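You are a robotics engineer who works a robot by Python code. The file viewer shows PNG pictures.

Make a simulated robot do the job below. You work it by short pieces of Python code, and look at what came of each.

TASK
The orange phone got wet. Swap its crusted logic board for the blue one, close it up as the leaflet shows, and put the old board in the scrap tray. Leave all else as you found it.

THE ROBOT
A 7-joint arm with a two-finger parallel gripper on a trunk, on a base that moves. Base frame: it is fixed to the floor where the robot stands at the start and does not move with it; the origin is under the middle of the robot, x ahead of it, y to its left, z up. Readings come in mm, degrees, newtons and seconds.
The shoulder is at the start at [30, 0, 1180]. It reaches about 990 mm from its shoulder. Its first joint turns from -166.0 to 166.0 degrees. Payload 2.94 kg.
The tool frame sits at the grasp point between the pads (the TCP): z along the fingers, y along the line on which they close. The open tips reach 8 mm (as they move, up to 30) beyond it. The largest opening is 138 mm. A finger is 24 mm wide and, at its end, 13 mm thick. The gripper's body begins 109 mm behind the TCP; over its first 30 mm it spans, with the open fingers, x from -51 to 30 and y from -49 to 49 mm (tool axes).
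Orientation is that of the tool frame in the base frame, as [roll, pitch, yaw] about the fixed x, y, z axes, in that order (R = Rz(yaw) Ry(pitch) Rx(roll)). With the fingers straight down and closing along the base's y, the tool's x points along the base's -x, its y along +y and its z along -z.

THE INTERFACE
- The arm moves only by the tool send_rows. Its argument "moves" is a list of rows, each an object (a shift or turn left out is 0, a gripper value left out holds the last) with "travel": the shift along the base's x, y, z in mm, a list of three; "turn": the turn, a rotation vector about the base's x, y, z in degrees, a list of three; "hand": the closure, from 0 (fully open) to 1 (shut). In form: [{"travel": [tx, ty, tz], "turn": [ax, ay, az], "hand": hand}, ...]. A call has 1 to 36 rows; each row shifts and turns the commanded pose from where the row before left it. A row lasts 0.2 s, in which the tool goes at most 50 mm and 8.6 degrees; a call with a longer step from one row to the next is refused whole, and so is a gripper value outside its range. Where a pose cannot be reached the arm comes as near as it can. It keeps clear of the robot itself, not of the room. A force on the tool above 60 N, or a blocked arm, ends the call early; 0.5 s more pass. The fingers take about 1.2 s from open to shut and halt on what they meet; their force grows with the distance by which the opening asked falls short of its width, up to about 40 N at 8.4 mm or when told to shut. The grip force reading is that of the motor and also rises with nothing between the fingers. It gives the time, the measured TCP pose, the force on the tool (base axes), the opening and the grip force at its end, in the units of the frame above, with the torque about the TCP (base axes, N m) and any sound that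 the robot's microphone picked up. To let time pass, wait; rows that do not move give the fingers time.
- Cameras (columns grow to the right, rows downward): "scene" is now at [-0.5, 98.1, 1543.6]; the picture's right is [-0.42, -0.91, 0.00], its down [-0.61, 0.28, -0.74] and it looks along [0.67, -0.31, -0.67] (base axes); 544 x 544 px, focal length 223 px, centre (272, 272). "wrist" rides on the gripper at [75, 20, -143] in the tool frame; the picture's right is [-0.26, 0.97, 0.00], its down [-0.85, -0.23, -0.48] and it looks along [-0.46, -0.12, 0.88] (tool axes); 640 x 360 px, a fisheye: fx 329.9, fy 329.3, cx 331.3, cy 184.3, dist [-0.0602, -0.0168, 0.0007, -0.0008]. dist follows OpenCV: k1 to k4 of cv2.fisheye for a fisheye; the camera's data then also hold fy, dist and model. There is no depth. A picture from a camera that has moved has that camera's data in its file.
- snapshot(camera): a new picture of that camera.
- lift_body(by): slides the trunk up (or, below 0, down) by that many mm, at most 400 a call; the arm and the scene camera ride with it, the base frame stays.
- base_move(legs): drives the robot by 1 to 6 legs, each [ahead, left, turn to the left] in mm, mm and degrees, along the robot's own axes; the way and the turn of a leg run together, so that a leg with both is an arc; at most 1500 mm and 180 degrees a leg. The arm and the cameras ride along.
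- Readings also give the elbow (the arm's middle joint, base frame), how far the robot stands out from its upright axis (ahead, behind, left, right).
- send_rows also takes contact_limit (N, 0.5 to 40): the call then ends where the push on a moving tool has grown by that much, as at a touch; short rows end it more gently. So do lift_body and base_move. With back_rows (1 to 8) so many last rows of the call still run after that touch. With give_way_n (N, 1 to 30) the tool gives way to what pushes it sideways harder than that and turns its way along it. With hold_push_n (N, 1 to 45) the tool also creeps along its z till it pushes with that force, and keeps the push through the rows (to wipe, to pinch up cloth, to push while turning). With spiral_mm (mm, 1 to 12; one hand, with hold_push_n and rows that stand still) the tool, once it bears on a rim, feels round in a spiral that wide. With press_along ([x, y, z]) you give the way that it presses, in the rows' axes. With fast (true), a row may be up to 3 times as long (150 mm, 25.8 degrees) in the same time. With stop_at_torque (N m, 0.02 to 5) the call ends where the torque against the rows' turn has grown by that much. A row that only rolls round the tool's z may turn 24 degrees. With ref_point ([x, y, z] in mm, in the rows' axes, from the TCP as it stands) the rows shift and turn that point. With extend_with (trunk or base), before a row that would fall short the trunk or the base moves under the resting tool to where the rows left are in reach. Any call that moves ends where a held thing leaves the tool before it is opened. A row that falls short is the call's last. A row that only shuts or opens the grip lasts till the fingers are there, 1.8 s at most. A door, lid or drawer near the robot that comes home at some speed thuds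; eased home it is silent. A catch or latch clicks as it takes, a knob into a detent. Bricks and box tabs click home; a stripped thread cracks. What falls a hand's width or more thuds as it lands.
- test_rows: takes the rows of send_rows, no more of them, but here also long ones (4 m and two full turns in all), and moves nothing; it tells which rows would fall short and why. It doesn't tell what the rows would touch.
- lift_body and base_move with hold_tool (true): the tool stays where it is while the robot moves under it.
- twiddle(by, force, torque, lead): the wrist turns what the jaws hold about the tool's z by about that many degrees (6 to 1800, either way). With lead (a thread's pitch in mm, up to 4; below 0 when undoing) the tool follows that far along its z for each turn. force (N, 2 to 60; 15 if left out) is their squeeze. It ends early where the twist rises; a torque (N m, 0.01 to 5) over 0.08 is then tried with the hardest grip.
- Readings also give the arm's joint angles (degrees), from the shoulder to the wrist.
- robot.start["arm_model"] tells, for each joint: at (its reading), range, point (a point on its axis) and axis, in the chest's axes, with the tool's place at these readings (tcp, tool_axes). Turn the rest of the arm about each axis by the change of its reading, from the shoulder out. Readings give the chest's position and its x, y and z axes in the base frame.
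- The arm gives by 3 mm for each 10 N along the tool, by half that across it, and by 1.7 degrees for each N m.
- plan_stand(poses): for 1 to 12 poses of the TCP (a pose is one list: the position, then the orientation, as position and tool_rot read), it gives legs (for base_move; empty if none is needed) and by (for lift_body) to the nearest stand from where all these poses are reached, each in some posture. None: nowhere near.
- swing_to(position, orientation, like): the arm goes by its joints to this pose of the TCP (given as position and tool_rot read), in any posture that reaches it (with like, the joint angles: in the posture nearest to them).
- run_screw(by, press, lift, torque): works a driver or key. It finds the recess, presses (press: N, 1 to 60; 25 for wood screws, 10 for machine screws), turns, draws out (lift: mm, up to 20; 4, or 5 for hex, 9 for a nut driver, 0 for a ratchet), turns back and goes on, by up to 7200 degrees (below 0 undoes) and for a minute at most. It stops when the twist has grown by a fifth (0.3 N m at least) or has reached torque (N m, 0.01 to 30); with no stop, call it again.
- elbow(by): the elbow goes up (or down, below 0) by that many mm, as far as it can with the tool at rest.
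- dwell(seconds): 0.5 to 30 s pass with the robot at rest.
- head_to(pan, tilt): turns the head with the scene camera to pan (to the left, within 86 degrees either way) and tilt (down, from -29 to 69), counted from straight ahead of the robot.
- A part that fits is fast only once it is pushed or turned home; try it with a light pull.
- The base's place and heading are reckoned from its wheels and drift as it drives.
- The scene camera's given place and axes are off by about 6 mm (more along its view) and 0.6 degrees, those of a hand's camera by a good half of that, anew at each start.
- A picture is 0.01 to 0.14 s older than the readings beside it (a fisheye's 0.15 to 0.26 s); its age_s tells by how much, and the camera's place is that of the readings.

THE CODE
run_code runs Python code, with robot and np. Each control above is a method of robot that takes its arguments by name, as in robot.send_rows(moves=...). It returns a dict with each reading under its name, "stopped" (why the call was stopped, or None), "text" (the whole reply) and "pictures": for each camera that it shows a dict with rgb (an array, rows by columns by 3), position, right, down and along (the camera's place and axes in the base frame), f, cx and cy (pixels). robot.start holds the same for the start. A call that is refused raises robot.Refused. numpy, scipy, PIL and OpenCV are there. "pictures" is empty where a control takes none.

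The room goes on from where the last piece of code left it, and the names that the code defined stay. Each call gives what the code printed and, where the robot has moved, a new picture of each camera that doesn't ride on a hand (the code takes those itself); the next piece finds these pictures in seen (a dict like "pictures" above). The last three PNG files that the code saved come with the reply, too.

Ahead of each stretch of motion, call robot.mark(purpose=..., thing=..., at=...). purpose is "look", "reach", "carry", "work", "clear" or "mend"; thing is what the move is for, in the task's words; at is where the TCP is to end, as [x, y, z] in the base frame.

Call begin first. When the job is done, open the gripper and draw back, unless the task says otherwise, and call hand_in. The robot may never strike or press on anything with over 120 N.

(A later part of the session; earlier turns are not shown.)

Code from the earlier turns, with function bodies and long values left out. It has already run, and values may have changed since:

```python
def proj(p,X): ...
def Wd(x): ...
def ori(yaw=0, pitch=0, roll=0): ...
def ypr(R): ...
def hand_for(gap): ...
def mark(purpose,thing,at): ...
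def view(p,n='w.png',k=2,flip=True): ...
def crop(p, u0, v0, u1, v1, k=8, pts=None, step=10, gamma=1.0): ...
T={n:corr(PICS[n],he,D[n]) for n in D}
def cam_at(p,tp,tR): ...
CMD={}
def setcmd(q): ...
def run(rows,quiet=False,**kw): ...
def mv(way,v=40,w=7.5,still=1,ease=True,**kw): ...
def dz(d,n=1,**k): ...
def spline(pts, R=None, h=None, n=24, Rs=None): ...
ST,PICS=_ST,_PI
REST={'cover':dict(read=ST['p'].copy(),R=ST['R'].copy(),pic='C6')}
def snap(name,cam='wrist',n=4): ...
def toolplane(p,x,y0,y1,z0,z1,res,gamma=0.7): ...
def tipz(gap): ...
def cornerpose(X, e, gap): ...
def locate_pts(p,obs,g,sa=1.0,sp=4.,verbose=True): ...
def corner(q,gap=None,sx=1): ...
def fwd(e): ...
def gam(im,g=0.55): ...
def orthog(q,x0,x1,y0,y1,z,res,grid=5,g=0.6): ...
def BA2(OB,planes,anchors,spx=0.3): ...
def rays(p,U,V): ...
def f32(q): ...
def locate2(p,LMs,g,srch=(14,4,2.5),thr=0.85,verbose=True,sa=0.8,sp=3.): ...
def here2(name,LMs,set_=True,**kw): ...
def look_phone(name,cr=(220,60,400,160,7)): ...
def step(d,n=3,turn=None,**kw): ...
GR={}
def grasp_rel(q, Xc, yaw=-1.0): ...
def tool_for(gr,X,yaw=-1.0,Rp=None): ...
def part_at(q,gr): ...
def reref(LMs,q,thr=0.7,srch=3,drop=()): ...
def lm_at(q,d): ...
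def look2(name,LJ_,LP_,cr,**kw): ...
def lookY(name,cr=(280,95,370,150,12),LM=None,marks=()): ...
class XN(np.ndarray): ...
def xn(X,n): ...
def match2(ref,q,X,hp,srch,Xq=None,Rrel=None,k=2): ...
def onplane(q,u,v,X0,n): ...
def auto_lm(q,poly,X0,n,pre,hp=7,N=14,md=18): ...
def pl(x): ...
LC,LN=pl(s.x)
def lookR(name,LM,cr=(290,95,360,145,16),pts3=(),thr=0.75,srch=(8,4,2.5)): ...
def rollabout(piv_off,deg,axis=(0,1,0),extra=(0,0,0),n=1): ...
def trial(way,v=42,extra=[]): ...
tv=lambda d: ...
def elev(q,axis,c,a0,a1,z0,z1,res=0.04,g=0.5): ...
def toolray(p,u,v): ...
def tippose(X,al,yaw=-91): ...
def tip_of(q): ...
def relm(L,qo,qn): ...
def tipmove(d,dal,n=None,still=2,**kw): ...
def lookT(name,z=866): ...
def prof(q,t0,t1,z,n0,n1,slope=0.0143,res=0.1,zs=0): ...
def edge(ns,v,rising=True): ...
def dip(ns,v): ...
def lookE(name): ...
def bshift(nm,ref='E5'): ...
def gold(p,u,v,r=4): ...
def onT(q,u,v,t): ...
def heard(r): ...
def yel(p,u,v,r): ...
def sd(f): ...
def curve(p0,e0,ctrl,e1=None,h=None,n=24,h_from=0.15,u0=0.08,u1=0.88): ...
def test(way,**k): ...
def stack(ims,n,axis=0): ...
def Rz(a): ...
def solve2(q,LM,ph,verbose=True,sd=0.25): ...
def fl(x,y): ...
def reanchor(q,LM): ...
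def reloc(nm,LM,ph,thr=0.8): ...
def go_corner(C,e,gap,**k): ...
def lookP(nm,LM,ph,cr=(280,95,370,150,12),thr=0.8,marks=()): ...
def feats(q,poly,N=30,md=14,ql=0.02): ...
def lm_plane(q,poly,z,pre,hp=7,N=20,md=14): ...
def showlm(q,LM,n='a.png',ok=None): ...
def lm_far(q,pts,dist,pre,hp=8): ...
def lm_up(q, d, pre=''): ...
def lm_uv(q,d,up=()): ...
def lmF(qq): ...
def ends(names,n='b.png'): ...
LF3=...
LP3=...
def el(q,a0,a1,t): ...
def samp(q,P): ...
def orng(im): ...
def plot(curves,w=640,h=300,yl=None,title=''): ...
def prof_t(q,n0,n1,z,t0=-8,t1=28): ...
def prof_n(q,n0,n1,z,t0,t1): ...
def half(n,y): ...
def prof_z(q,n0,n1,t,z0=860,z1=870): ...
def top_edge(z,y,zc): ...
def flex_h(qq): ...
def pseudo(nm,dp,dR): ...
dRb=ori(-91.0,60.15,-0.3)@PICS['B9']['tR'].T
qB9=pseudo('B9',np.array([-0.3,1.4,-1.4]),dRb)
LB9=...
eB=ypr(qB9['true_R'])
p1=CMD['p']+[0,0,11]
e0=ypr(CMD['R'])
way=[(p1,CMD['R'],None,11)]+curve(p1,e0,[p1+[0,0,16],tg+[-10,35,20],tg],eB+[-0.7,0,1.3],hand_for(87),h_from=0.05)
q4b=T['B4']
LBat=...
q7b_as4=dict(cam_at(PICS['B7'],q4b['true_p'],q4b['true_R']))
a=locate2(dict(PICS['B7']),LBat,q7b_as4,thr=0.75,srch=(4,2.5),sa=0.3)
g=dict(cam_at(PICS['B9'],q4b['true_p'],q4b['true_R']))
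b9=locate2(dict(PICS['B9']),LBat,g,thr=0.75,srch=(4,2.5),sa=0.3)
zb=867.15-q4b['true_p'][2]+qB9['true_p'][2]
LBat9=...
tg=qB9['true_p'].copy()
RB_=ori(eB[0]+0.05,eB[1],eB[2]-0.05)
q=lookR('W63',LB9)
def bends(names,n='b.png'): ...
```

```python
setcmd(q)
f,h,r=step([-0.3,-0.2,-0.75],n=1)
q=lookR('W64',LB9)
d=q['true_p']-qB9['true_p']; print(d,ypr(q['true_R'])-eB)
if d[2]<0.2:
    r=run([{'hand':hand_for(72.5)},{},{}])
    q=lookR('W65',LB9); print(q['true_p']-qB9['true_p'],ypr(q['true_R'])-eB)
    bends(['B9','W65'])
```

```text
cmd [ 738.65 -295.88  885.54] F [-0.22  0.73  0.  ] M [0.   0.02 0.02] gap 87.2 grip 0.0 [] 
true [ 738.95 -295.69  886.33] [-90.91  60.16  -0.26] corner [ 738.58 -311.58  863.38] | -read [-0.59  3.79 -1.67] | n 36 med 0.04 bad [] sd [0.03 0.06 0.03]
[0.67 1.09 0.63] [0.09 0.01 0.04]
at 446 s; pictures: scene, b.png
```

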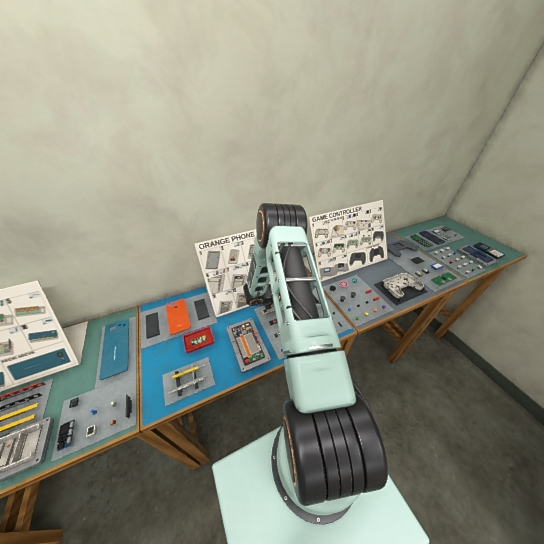

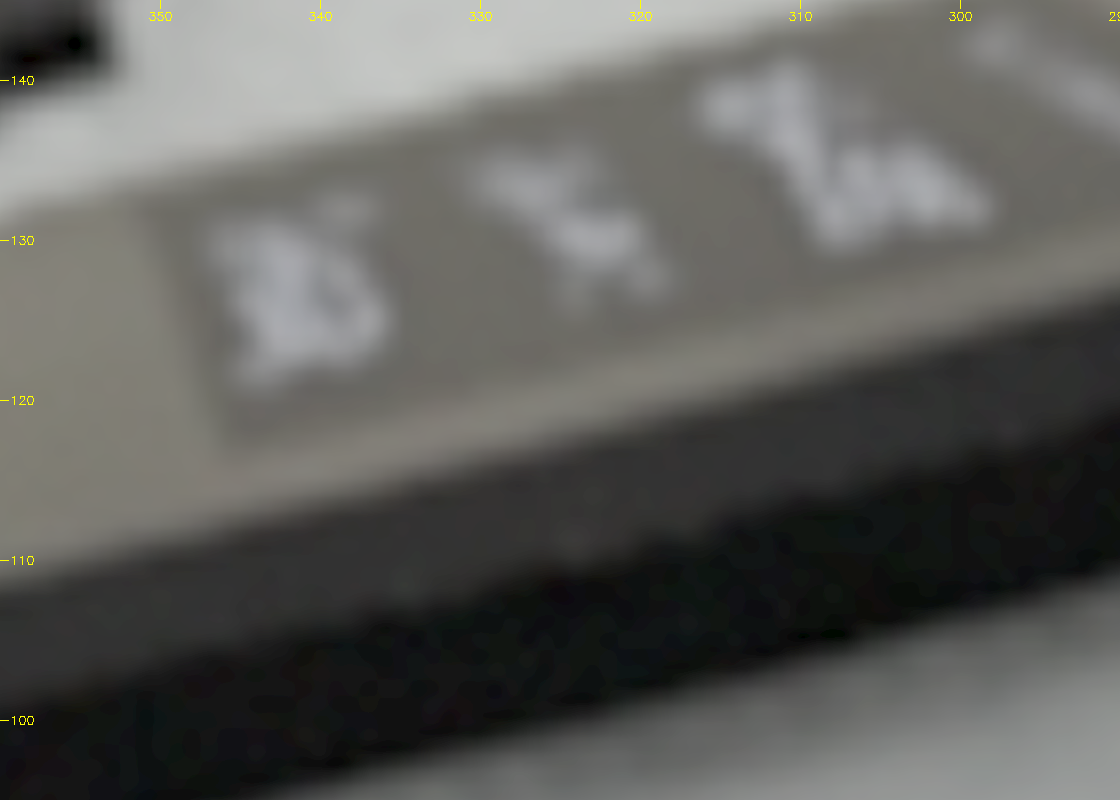

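```python
f,h,r=step([0,0,-0.5],n=1)
q=lookR('W64',LB9)
d=q['true_p']-qB9['true_p']; print(d,ypr(q['true_R'])-eB)
if d[2]<0.2:
    r=run([{'hand':hand_for(72.5)},{},{}])
    q=lookR('W65',LB9); print(q['true_p']-qB9['true_p'],ypr(q['true_R'])-eB)
    bends(['B9','W65'])
```

```text
cmd [ 738.65 -295.88  885.04] F [ 0.05 -0.07  0.04] M [ 0.02  0.01 -0.02] gap 87.2 grip 0.0 [] 
true [ 739.   -295.72  885.32] [-90.94  60.17  -0.23] corner [ 738.64 -311.62  862.37] | -read [-0.58  2.71 -0.38] | n 36 med 0.04 bad [] sd [0.03 0.06 0.03]
[ 0.72  1.05 -0.38] [0.06 0.02 0.07]
t 447.9 p [ 739.65 -298.31  885.9 ] ypr [-91.3  60.1   1. ] F [ 0.68 -0.24 -0.5 ] M [-0.03  0.   -0.03] gap 80.1 grip 31.2 stop None
    ['mean force: [-0.01, 0.05, 0.05]', "joints allow a turn about the tool's z of: [190.0, -150.0]"]
    cmd [ 738.65 -295.88  885.04] [-90.9   60.18  -0.3 ] est [ 739.03 -294.41  884.29]
true [ 739.05 -295.65  885.54] [-91.54  60.33   0.47] corner [ 738.81 -312.74  861.99] | -read [-0.6   2.66 -0.36] | n 36 med 0.05 bad [] sd [0.03 0.06 0.03]
[ 0.77  1.13 -0.16] [-0.54  0.18  0.77]
at 448 s; pictures: scene, b.png
```

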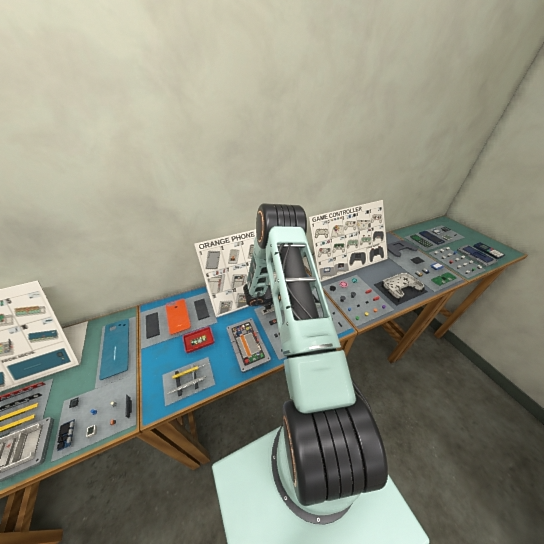

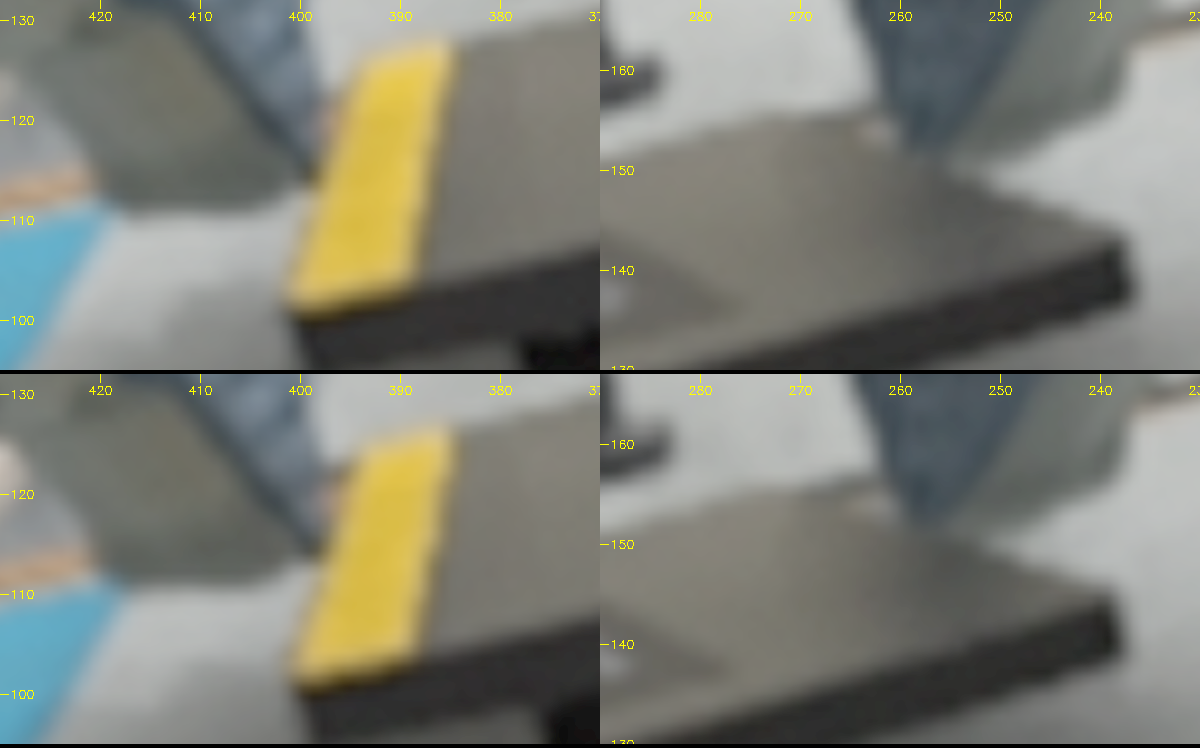

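```python
LBat9h={k:(dict(cam_at(PICS['B9'],b9['true_p'],b9['true_R'])),None,v[2]) for k,v in LBat9.items()}
b9c=dict(cam_at(PICS['B9'],b9['true_p'],b9['true_R']))
LBat9h=lm_at(b9c,{'y1':((397,102),867.15,7),'y2':((389,125),867.15,5),'t1':(fl(592,463),867.15,9),'t2':(fl(627,456),867.15,8),'t3':(fl(660,447),867.15,9),'t4':(fl(690,438),867.15,8),'c1':(fl(800,438),867.15,7),'c2':(fl(745,410),867.15,4)})
g=dict(cam_at(PICS['W65'],b9['true_p']+[0,1.4,-0.16],ori(*(ypr(b9['true_R'])+[-0.54,0.18,0.77]))))
hb=locate2(dict(PICS['W65']),{**{'a'+k:v for k,v in LBat.items()},**LBat9h},g,thr=0.7,srch=(4,2.5),sa=0.2)
print(corner(q4b))
LF4b=reanchor(q4b,{k:v for k,v in LF3.items()}); LP4b=reanchor(q4b,{k:v for k,v in LP3.items() if k not in('pin','sim2','vib','bt1')})
LP4b.update(lm_uv(q4b,{'red':(fl(860,408),866,6),'usb':(fl(828,399),866,5)}))
L4b={**LF4b,**LP4b}
CB=corner(hb); eBp=ypr(hb['true_R']); print(CB,eBp)
setcmd(q)
tg=cornerpose(CB+[0,0,7.5],eBp,80.1)
p1=CMD['p']+[0,0,8]; e0=ypr(CMD['R'])
eC=eBp+[0.35,0,-0.9]
way=[(p1,CMD['R'],None,6)]+curve(p1,e0,[p1+[0,0,25],tg+[8,-25,25],tg+[0,0,8],tg],eC,None)
mark('carry','battery',tg)
r=mv(way,v=32,still=2)
o=lookP('W66',L4b,LP4b); print(corner(o)-CB, ypr(o['true_R'])-eBp)
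bends(['W65','W66']); view(PICS['W66'],'w.png')
```

```text
true [660.2   15.05 888.41] [-92.31  60.59   1.4 ] corner [660.16  -2.15 864.95] | -read [-79.45 313.36   2.51] | n 14 med 0.26 bad [] sd [0.14 0.33 0.08]
[660.05  -2.76 864.68]
[660.16  -2.15 864.95] [-92.31  60.59   1.4 ]
t 451.1 p [659.8   10.85 898.6 ] ypr [-91.8  60.1   1.3] F [ 0.19  0.05 -0.5 ] M [ 0.01 -0.01  0.  ] gap 80.1 grip 31.4 stop None
    ['mean force: [0.07, 0.53, -0.88]', "joints allow a turn about the tool's z of: [210.0, -170.0]"]
    cmd [660.2   15.05 895.91] [-91.96  60.59   0.5 ] est [659.2   13.51 898.24]
phone-frame TCP [659.64  11.82 897.65] [-92.32  60.43   1.36] corner [659.57  -5.32 874.14] shift [ 0.02 -0.    0.02] n 36 nph 7 med 0.15 big [('gFL', np.float64(0.9)), ('gNL', np.float64(0.7)), ('jcF', np.float64(0.5)), ('red', np.float64(1.1))]
[-0.58 -3.16  9.19] [-0.02 -0.16 -0.04]
at 451 s; pictures: scene, b.png, w.png
```

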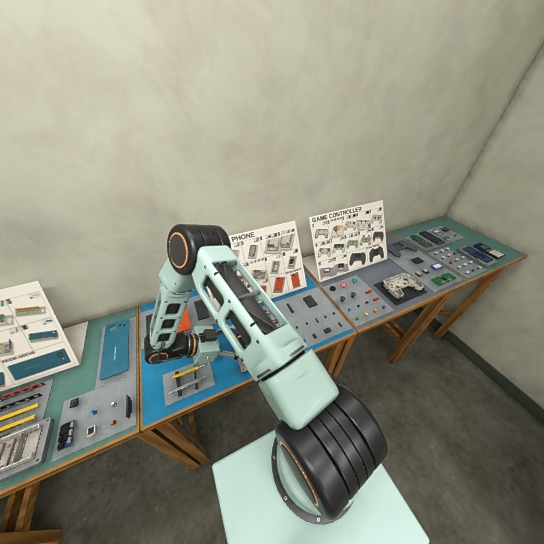

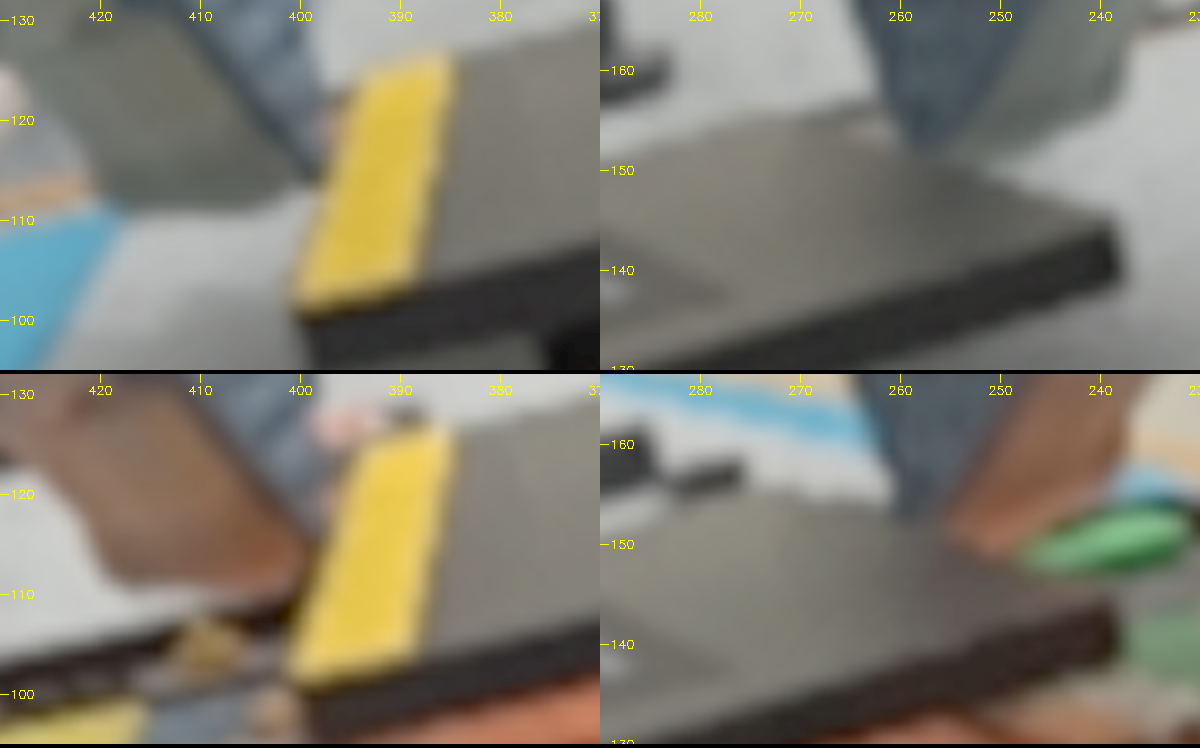

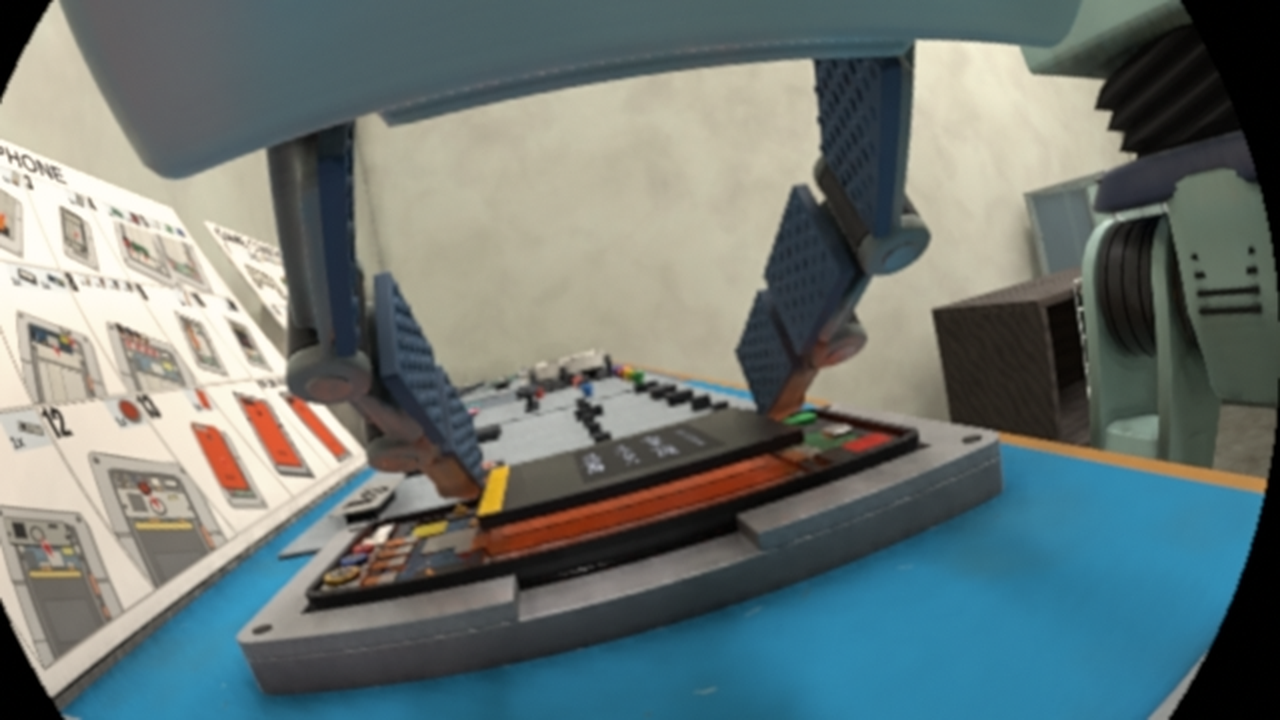

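```python
eR_=ypr(b9['true_R'])+[-0.54,0.18,0.77]; pR_=b9['true_p']+[0,1.45,-0.16]
for nm in ['W65','W66']:
    g=dict(cam_at(PICS[nm],pR_,ori(*eR_)))
    for LMx in (LBat9h,LBat):
        hb=locate2(dict(PICS[nm]),LMx,g,thr=0.7,srch=(4,2.5),sa=0.15,verbose=False)
        if 'obs' in hb: print(nm,hb['true_p'],ypr(hb['true_R']),corner(hb),{k:np.round(np.array(v)-proj(g,Wd(np.array(LMx[k][1]))),1).tolist() for k,v in hb['obs'].items()})
print(pR_,eR_)
```

```text
W65 [660.25  14.85 888.42] [-92.18  60.55   1.3 ] [660.2   -2.34 864.94] {'y1': [-0.1, -0.6], 'y2': [0.3, -1.5], 't1': [0.1, -0.8], 't2': [0.4, -0.7], 't3': [-0.5, -0.4], 't4': [-0.6, -0.3], 'c1': [-0.2, 0.3], 'c2': [-0.7, -0.2]}
W65 [660.25  15.81 888.55] [-92.08  60.21   1.16] [660.17  -1.24 864.97] {'y1': [-0.3, -0.6], 'y3': [-0.0, 0.5], 't1': [-0.1, -1.3], 't2': [0.3, -0.6], 't4': [0.2, -0.2], 'l1': [0.2, -0.3], 'l2': [0.6, 0.1]}
W66 [660.44  16.29 888.81] [-92.3   60.29   1.36] [660.39  -0.79 865.25] {'y1': [-1.9, -0.5], 'y2': [-0.0, -1.7], 't1': [-0.0, -1.0], 't2': [0.1, -0.7], 't3': [-0.6, -0.5], 't4': [-0.8, -0.4]}
W66 [660.18  15.77 888.54] [-92.29  60.19   1.36] [660.13  -1.27 864.95] {'y1': [-0.3, -0.7], 'y2': [0.7, -1.3], 'y3': [0.2, -0.4], 't2': [0.4, -0.6], 't4': [0.1, -0.2], 'l1': [0.2, -0.3], 'l2': [0.7, 0.0]}
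[660.42  15.46 888.35] [-91.78  60.19   0.87]
at 451 s; pictures: none, as the robot has not moved
```

```python
CB=np.array([660.15,-1.55,864.97]); eBp=np.array([-91.85,60.2,1.15])
setcmd(o)
pA=cornerpose(CB+[-0.1,-0.3,7.5],eBp,80.1); pB=cornerpose(CB+[-0.1,-0.3,5.0],eBp,80.1)
Rg=ori(-91.95,60.25,1.2)
r=mv([(pA,Rg,None),(pB,Rg,None)],v=2.5,still=2)
o=lookP('W67',L4b,LP4b); print(corner(o)-CB, ypr(o['true_R'])-eBp)
```

```text
t 452.4 p [660.66  15.1  892.9 ] ypr [-91.8  60.    1.2] F [ 0.31  0.39 -0.6 ] M [-0.02  0.01  0.  ] gap 80.1 grip 31.2 stop None
    ['mean force: [-0.08, 0.26, -0.56]', "joints allow a turn about the tool's z of: [210.0, -170.0]"]
    cmd [660.07  15.2  893.56] [-91.95  60.25   1.2 ] est [660.5   16.08 891.95]
phone-frame TCP [660.01  15.19 892.61] [-92.19  60.34   1.27] corner [659.94  -1.91 869.06] shift [-0.04  0.16 -0.04] n 36 nph 7 med 0.11 big []
[-0.21 -0.36  4.09] [-0.34  0.14  0.12]
at 452 s; pictures: scene, b.png
```

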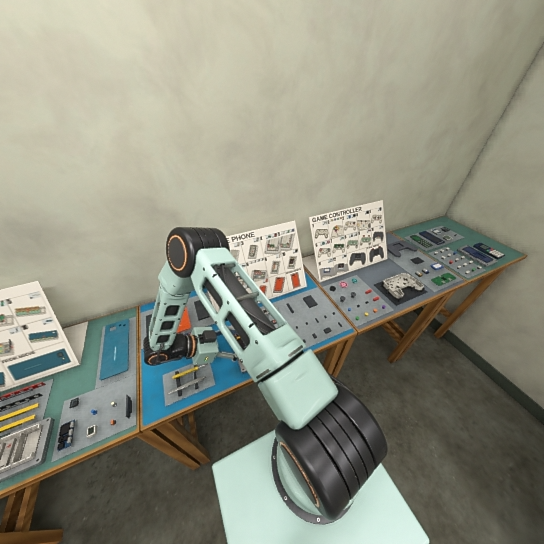

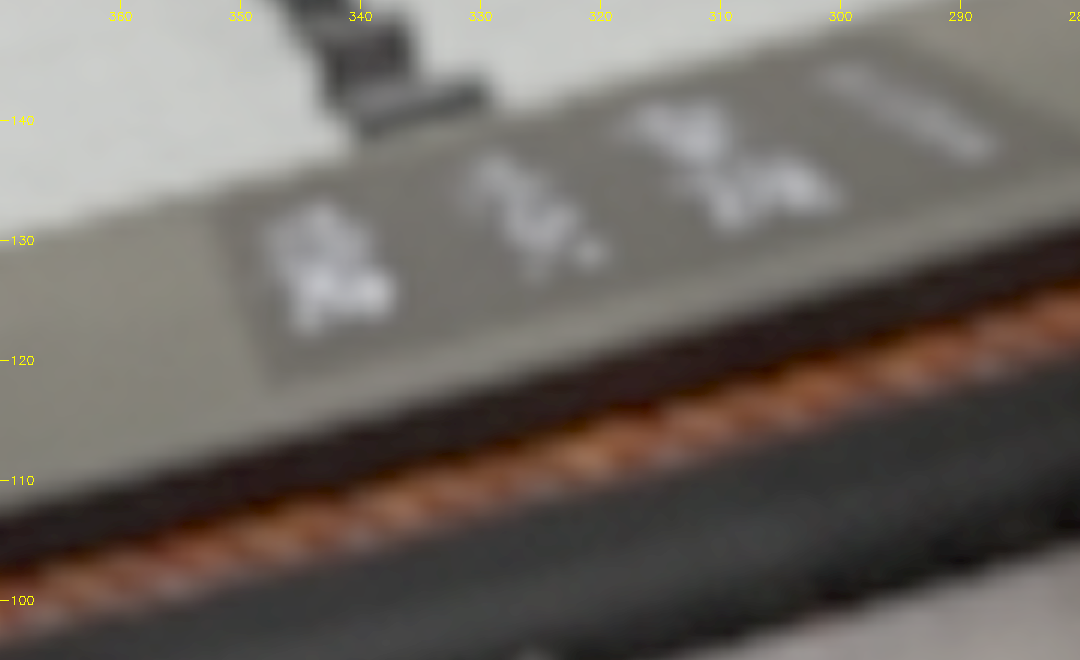

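```python
setcmd(o)
f,h,r=step([0.05,0.2,-3.0],n=4)
o=lookP('W68',L4b,LP4b); print(corner(o)-CB, ypr(o['true_R'])-eBp)
bends(['B4','W68'])
```

```text
cmd [660.06  15.39 889.61] F [ 0.11 -0.35  1.21] M [-0.01 -0.02  0.  ] gap 80.1 grip 30.5 [] 
phone-frame TCP [660.41  15.71 889.46] [-92.21  60.39   1.37] corner [660.38  -1.42 865.94] shift [ 0.03  0.21 -0.11] n 37 nph 8 med 0.07 big []
[0.23 0.13 0.97] [-0.36  0.19  0.22]
at 454 s; pictures: scene, b.png
```

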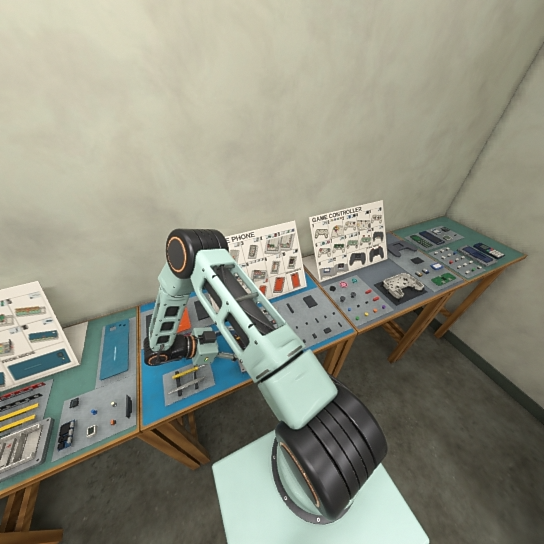

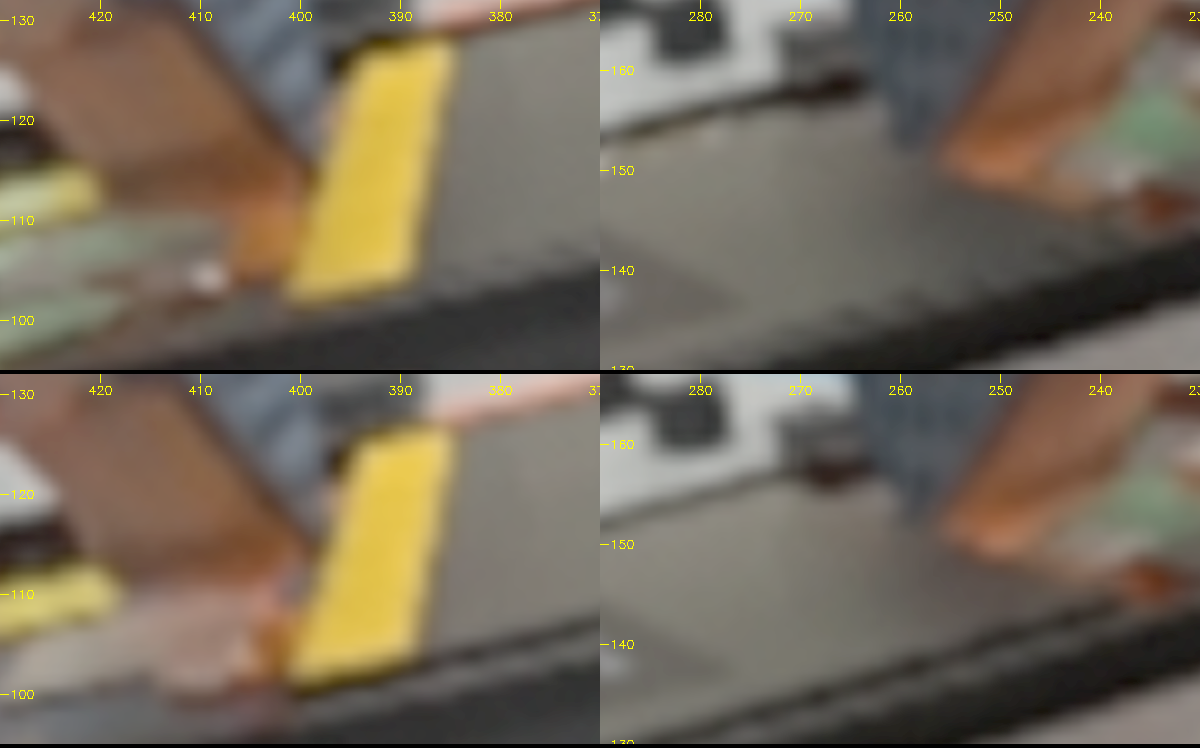

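```python
mark('work','battery',CMD['p']+[0,0,-2.5])
f,h,r=step([0,0,-2.2],n=3)
o=lookP('W69',L4b,LP4b); print(corner(o)-CB, ypr(o['true_R'])-eBp)
bends(['B4','W69'])
```

```text
cmd [660.06  15.39 887.41] F [-0.8   0.15  5.1 ] M [-0.04 -0.   -0.01] gap 80.1 grip 30.5 ['heard: snap'] 
phone-frame TCP [660.23  15.48 888.44] [-92.22  60.39   1.3 ] corner [660.17  -1.64 864.91] shift [ 0.22  0.08 -0.01] n 38 nph 9 med 0.06 big []
[ 0.02 -0.09 -0.06] [-0.37  0.19  0.15]
at 455 s; pictures: scene, b.png
```

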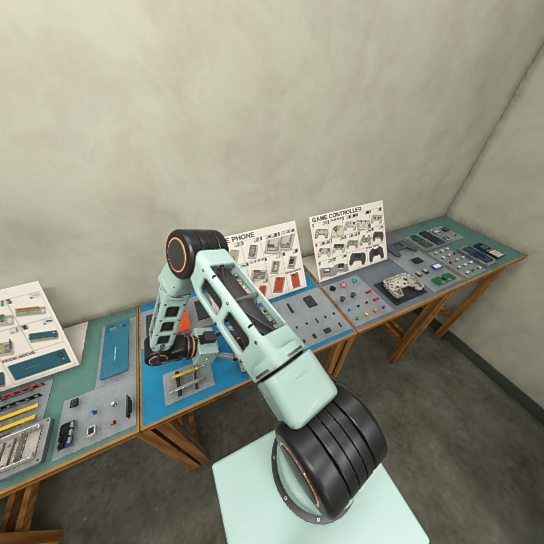

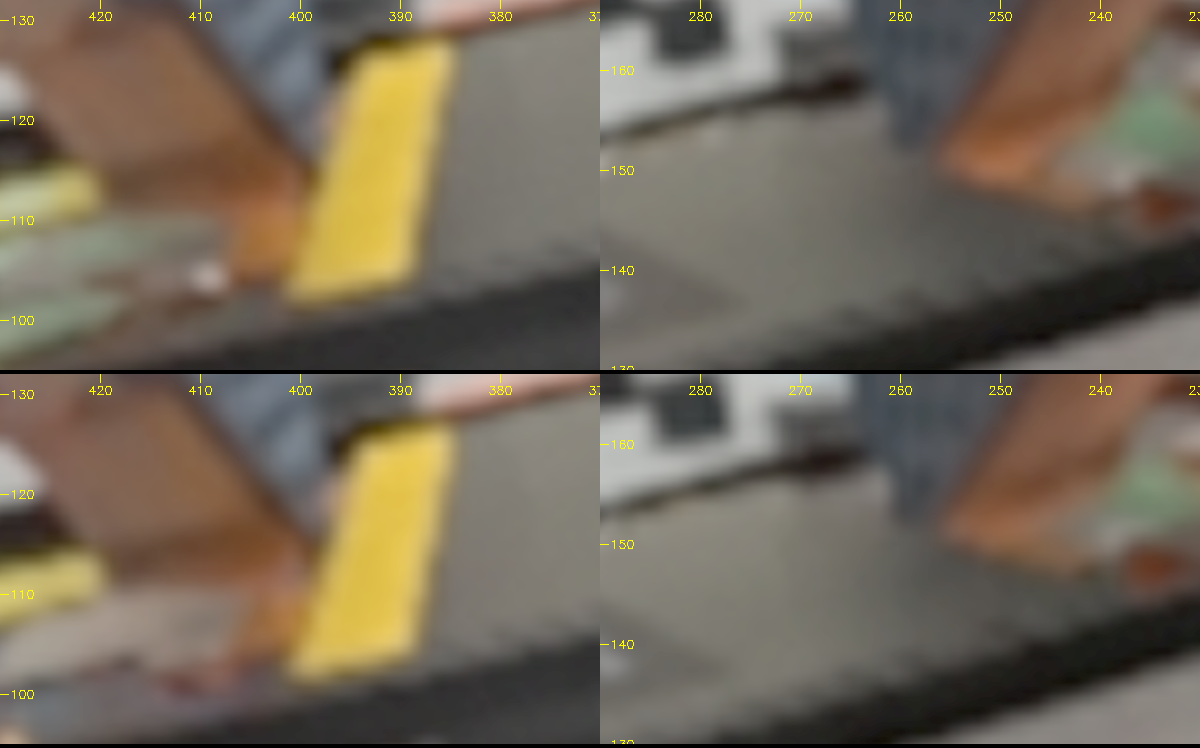

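```python
mark('clear','battery',CMD['p']+[0,0,2])
r=run([tv([0,0,1.0]),{'hand':hand_for(86)}],quiet=True); print(r['finger_gap'],heard(r),ST['f'])
for nm in ['A10','A11','A11p','A12','A12p','A13','A13p','A14','A14p','A15']:
    q=T[nm]; print(nm,q['true_p'],ypr(q['true_R']),corner(q),q['gap'],q['true_p']-q['tp'])
print(REST['plate'],ypr(REST['plate']['R']),ypr(REST['plate']['cmdR']),GR['plate'])
for n in ['A15','A16','A17']: print(n,PICS[n]['tp'],ypr(PICS[n]['tR']),PICS[n]['gap'])
view(PICS['A11'],'a.png'); view(PICS['A16'],'c.png')
stack([crop(PICS[k],270,75,390,145,7,gamma=0.6) for k in ['A11','A14','A16']],'b.png')
```

```text
86.3 [] [-0.32  0.43  1.5 ]
A10 [716.92 -13.45 890.01] [-93.84  60.33   0.39] [715.77 -33.73 864.63] 27.1 [-1.49  1.03 -0.69]
A11 [717.78 -13.47 889.65] [-93.6   60.35  -0.11] [716.45 -33.7  864.3 ] 25.1 [-0.98 -0.    0.45]
A11p [717.31 -12.15 889.92] [-93.48  60.53   0.04] [716.09 -32.47 864.63] 25.1 [-1.46  1.31  0.72]
A12 [718.45 -13.71 890.11] [-92.09  59.87  -2.21] [716.56 -33.7  864.6 ] 25.1 [-0.49  0.43 -0.59]
A12p [717.63 -12.79 890.15] [-92.9   59.81  -1.32] [715.93 -32.76 864.61] 25.1 [-1.31  1.35 -0.55]
A13 [718.84 -13.59 891.53] [-92.15  59.6   -2.12] [716.97 -33.46 865.92] 25.1 [-0.49  0.86 -0.57]
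A13p [718.09 -13.58 890.95] [-92.24  58.84  -2.28] [716.13 -33.1  865.09] 25.1 [-1.24  0.88 -1.15]
A14 [716.8  -14.19 896.69] [-93.15  60.02  -0.43] [715.47 -34.27 871.22] 25.1 [-2.29  0.53 -0.11]
A14p [716.77 -13.65 896.68] [-93.23  60.    -0.46] [715.39 -33.73 871.21] 25.1 [-2.33  1.07 -0.12]
A15 [ 771.51 -144.18  889.43] [-92.93  59.7   -0.83] [ 770.06 -164.12  863.85] 25.1 [-1.    1.23 -1.67]
{'read': array([ 772.94, -147.47,  885.8 ]), 'R': array([[ 0.02,  1.  , -0.06],
       [ 0.5 , -0.06, -0.86],
       [-0.87, -0.01, -0.5 ]]), 'cmd': array([ 771.96, -146.34,  884.13]), 'cmdR': array([[ 0.03,  1.  , -0.06],
       [ 0.5 , -0.06, -0.86],
       [-0.86, -0.01, -0.5 ]]), 'pic': 'A16'} [-92.5  59.9  -1.2] [-92.93  59.7   -0.93] {'R': array([[ 0.02,  0.5 , -0.86],
       [ 1.  , -0.05, -0.01],
       [-0.05, -0.86, -0.5 ]]), 'p': array([26.14, -1.68,  1.92])}
A15 [ 772.51 -145.41  891.1 ] [-92.5  59.9  -1.1] 25.1
A16 [ 772.94 -147.47  885.8 ] [-92.5  59.9  -1.2] 25.1
A17 [ 771.76 -148.08  895.5 ] [-92.5  59.9  -1.2] 32.3
at 456 s; pictures: scene, a.png, c.png, b.png
```

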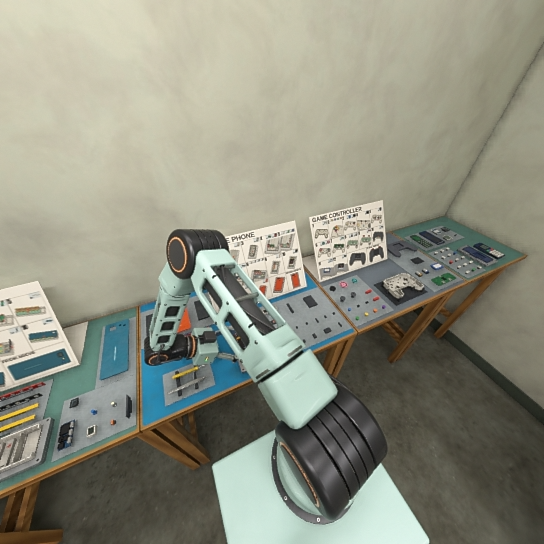

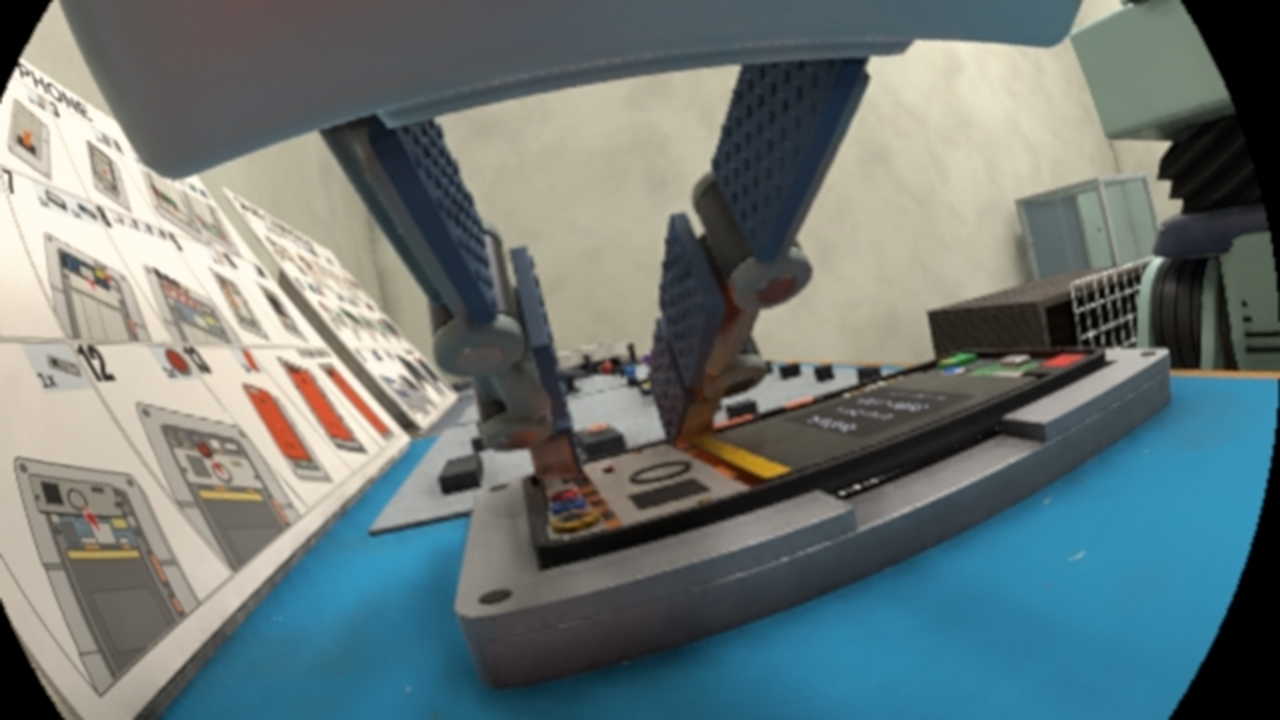

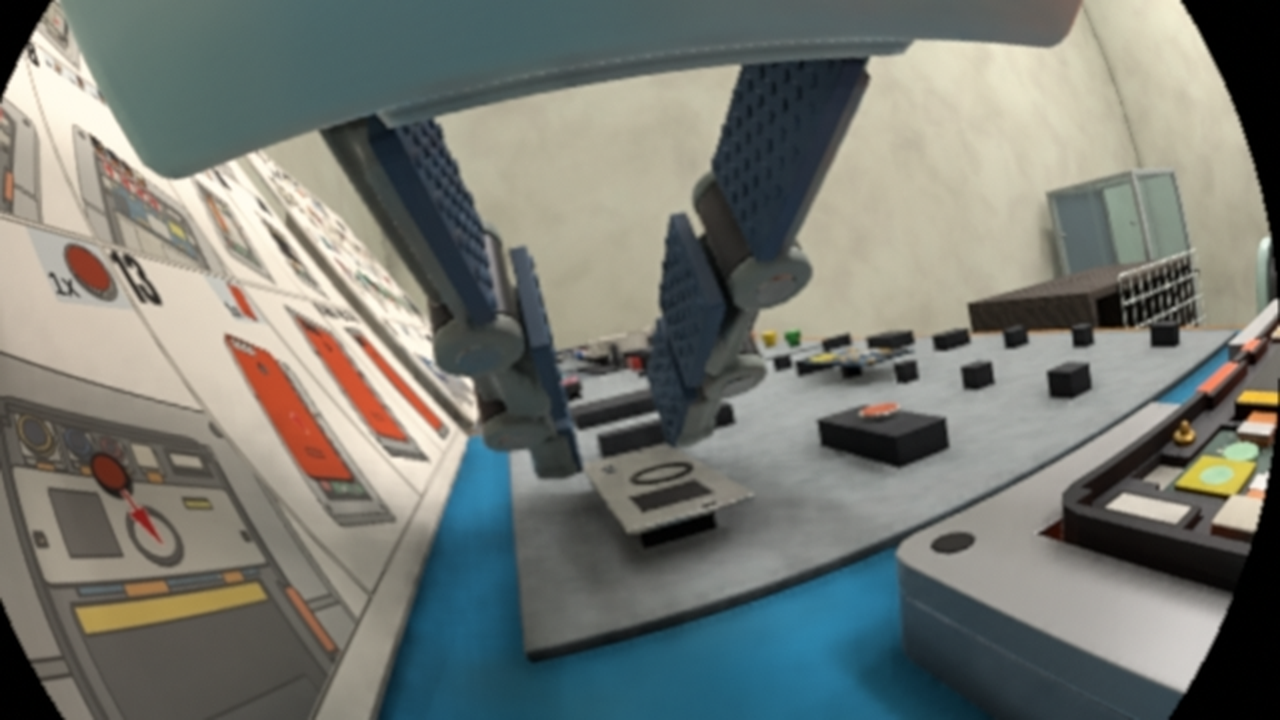

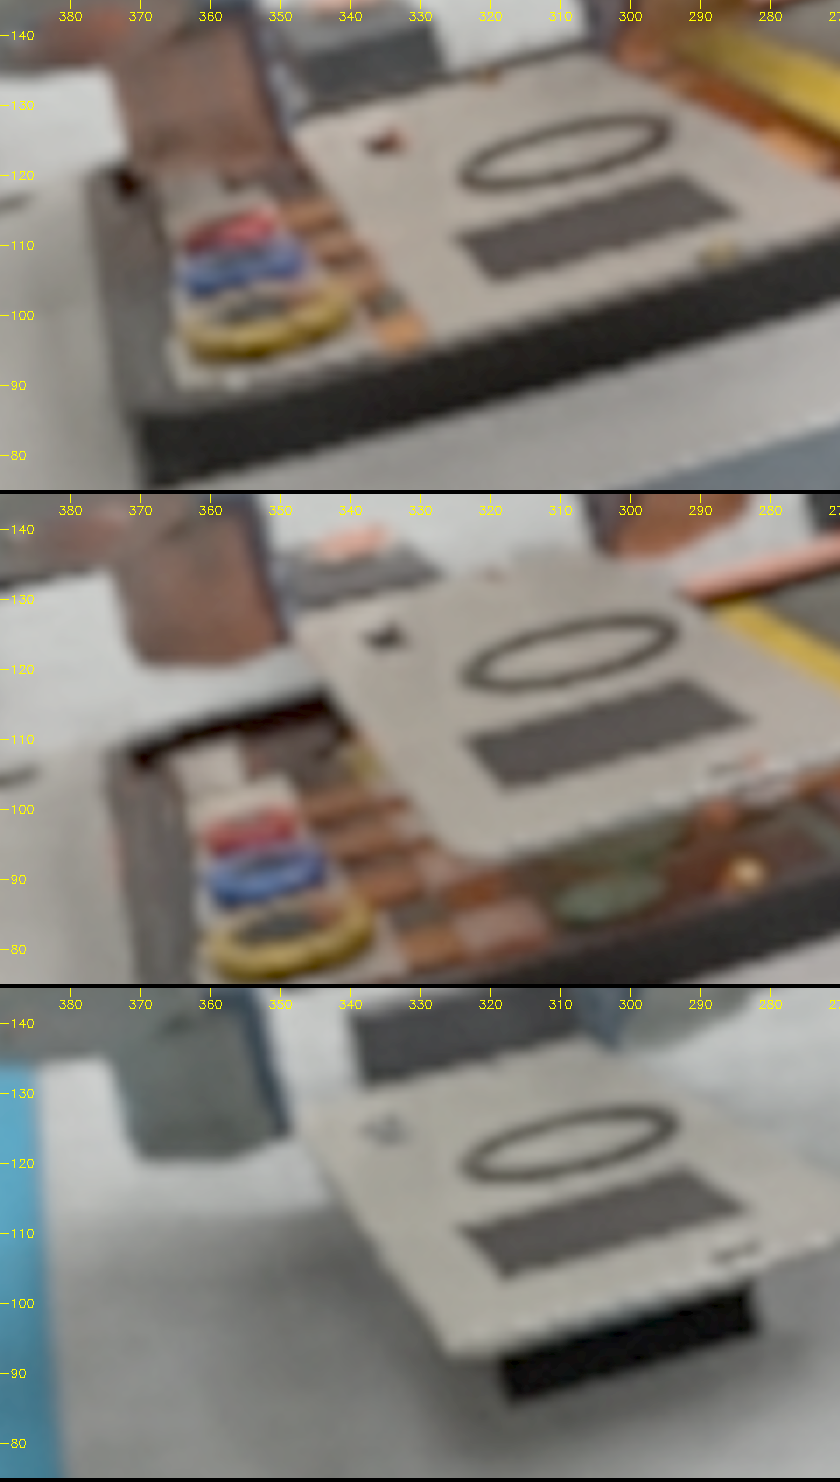

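```python
q15=T['A15']; dR15=q15['true_R']@q15['tR'].T
qA=pseudo('A16',q15['true_p']-q15['tp'],dR15)
LA16={**lm_up(qA,{'r1':((1068,380),855.5,14),'r2':((977,375),855.5,11),'r3':((1163,335),855.5,10),'r4':((1082,335),855.5,8),'r5':((1015,336),855.5,8),'r6':((950,340),855.5,10),
  'sn':((880,411),862,12),'s1':((898,458),851,8),'s2':((945,421),859.8,7),'s3':((822,422),859.8,7),'fr':((603,440),858,7),'pr':((645,541),851,5),'jb':((905,645),849.5,8)}),
  **lm_at(qA,{'js':(fl(953,543),863.6,14),'mat':(fl(531,655),850.8,9),'jc':(fl(900,550),863.6,8)}),
  **auto_lm(qA,[(15,130),(150,190),(300,200),(420,380),(440,470),(330,690),(90,690),(15,560)],LC,LN,'g',N=22),
  **lm_far(qA,[(972,305),(1050,192),(1135,173),(1120,272)],2200,'h')}
T['A16']=locate2(dict(PICS['A16']),LA16,qA,thr=0.8,srch=(4,2.5))
T['A17']=locate2(dict(PICS['A17']),LA16,pseudo('A17',q15['true_p']-q15['tp'],dR15),thr=0.8,srch=(8,4,2.5))
eA=ypr(qA['true_R']); tg=qA['true_p']+[0,0,8]
p1=CMD['p']+[0,0,10]; e0=ypr(CMD['R'])
way=[(p1,CMD['R'],None,10)]+curve(p1,e0,[p1+[0,0,14],tg+[-15,20,20],tg],eA+[-0.3,0,0.6],hand_for(32),h_from=0.1)
mark('reach','plate',tg)
r=mv(way,v=30,still=2)
q=lookR('W70',LA16,cr=(270,75,390,145,8))
print(q['true_p']-qA['true_p'],ypr(q['true_R'])-eA)
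view(PICS['W70'],'w.png')
```

```text
true [ 771.94 -146.24  884.13] [-92.92  59.7   -0.93] corner [ 770.43 -166.17  858.55] | -read [-1.01  1.23 -1.67] | n 42 med 0.0 bad [] sd [0.02 0.04 0.03]
true [ 771.81 -147.18  893.97] [-92.82  59.57  -1.05] corner [ 770.28 -167.17  868.28] | -read [ 0.05  0.9  -1.53] | n 39 med 0.09 bad ['s1'] sd [0.03 0.04 0.04]
t 457.8 p [ 772.02 -147.5   889.7 ] ypr [-92.4  59.6  -0.6] F [ 0.37 -0.63 -0.2 ] M [-0.    0.01  0.01] gap 32.6 grip 0.0 stop None
    ['mean force: [0.3, -0.55, -0.07]', "joints allow a turn about the tool's z of: [220.0, -150.0]"]
    cmd [ 771.94 -146.24  892.13] [-93.23  59.7   -0.33] est [ 771.36 -147.41  889.41]
true [ 771.4  -145.81  890.66] [-92.83  59.29  -0.76] corner [ 770.02 -165.68  864.87] | -read [-0.62  1.69  0.96] | n 41 med 0.09 bad [] sd [0.03 0.04 0.04]
[-0.54  0.43  6.53] [ 0.1  -0.41  0.17]
at 458 s; pictures: scene, b.png, w.png
```

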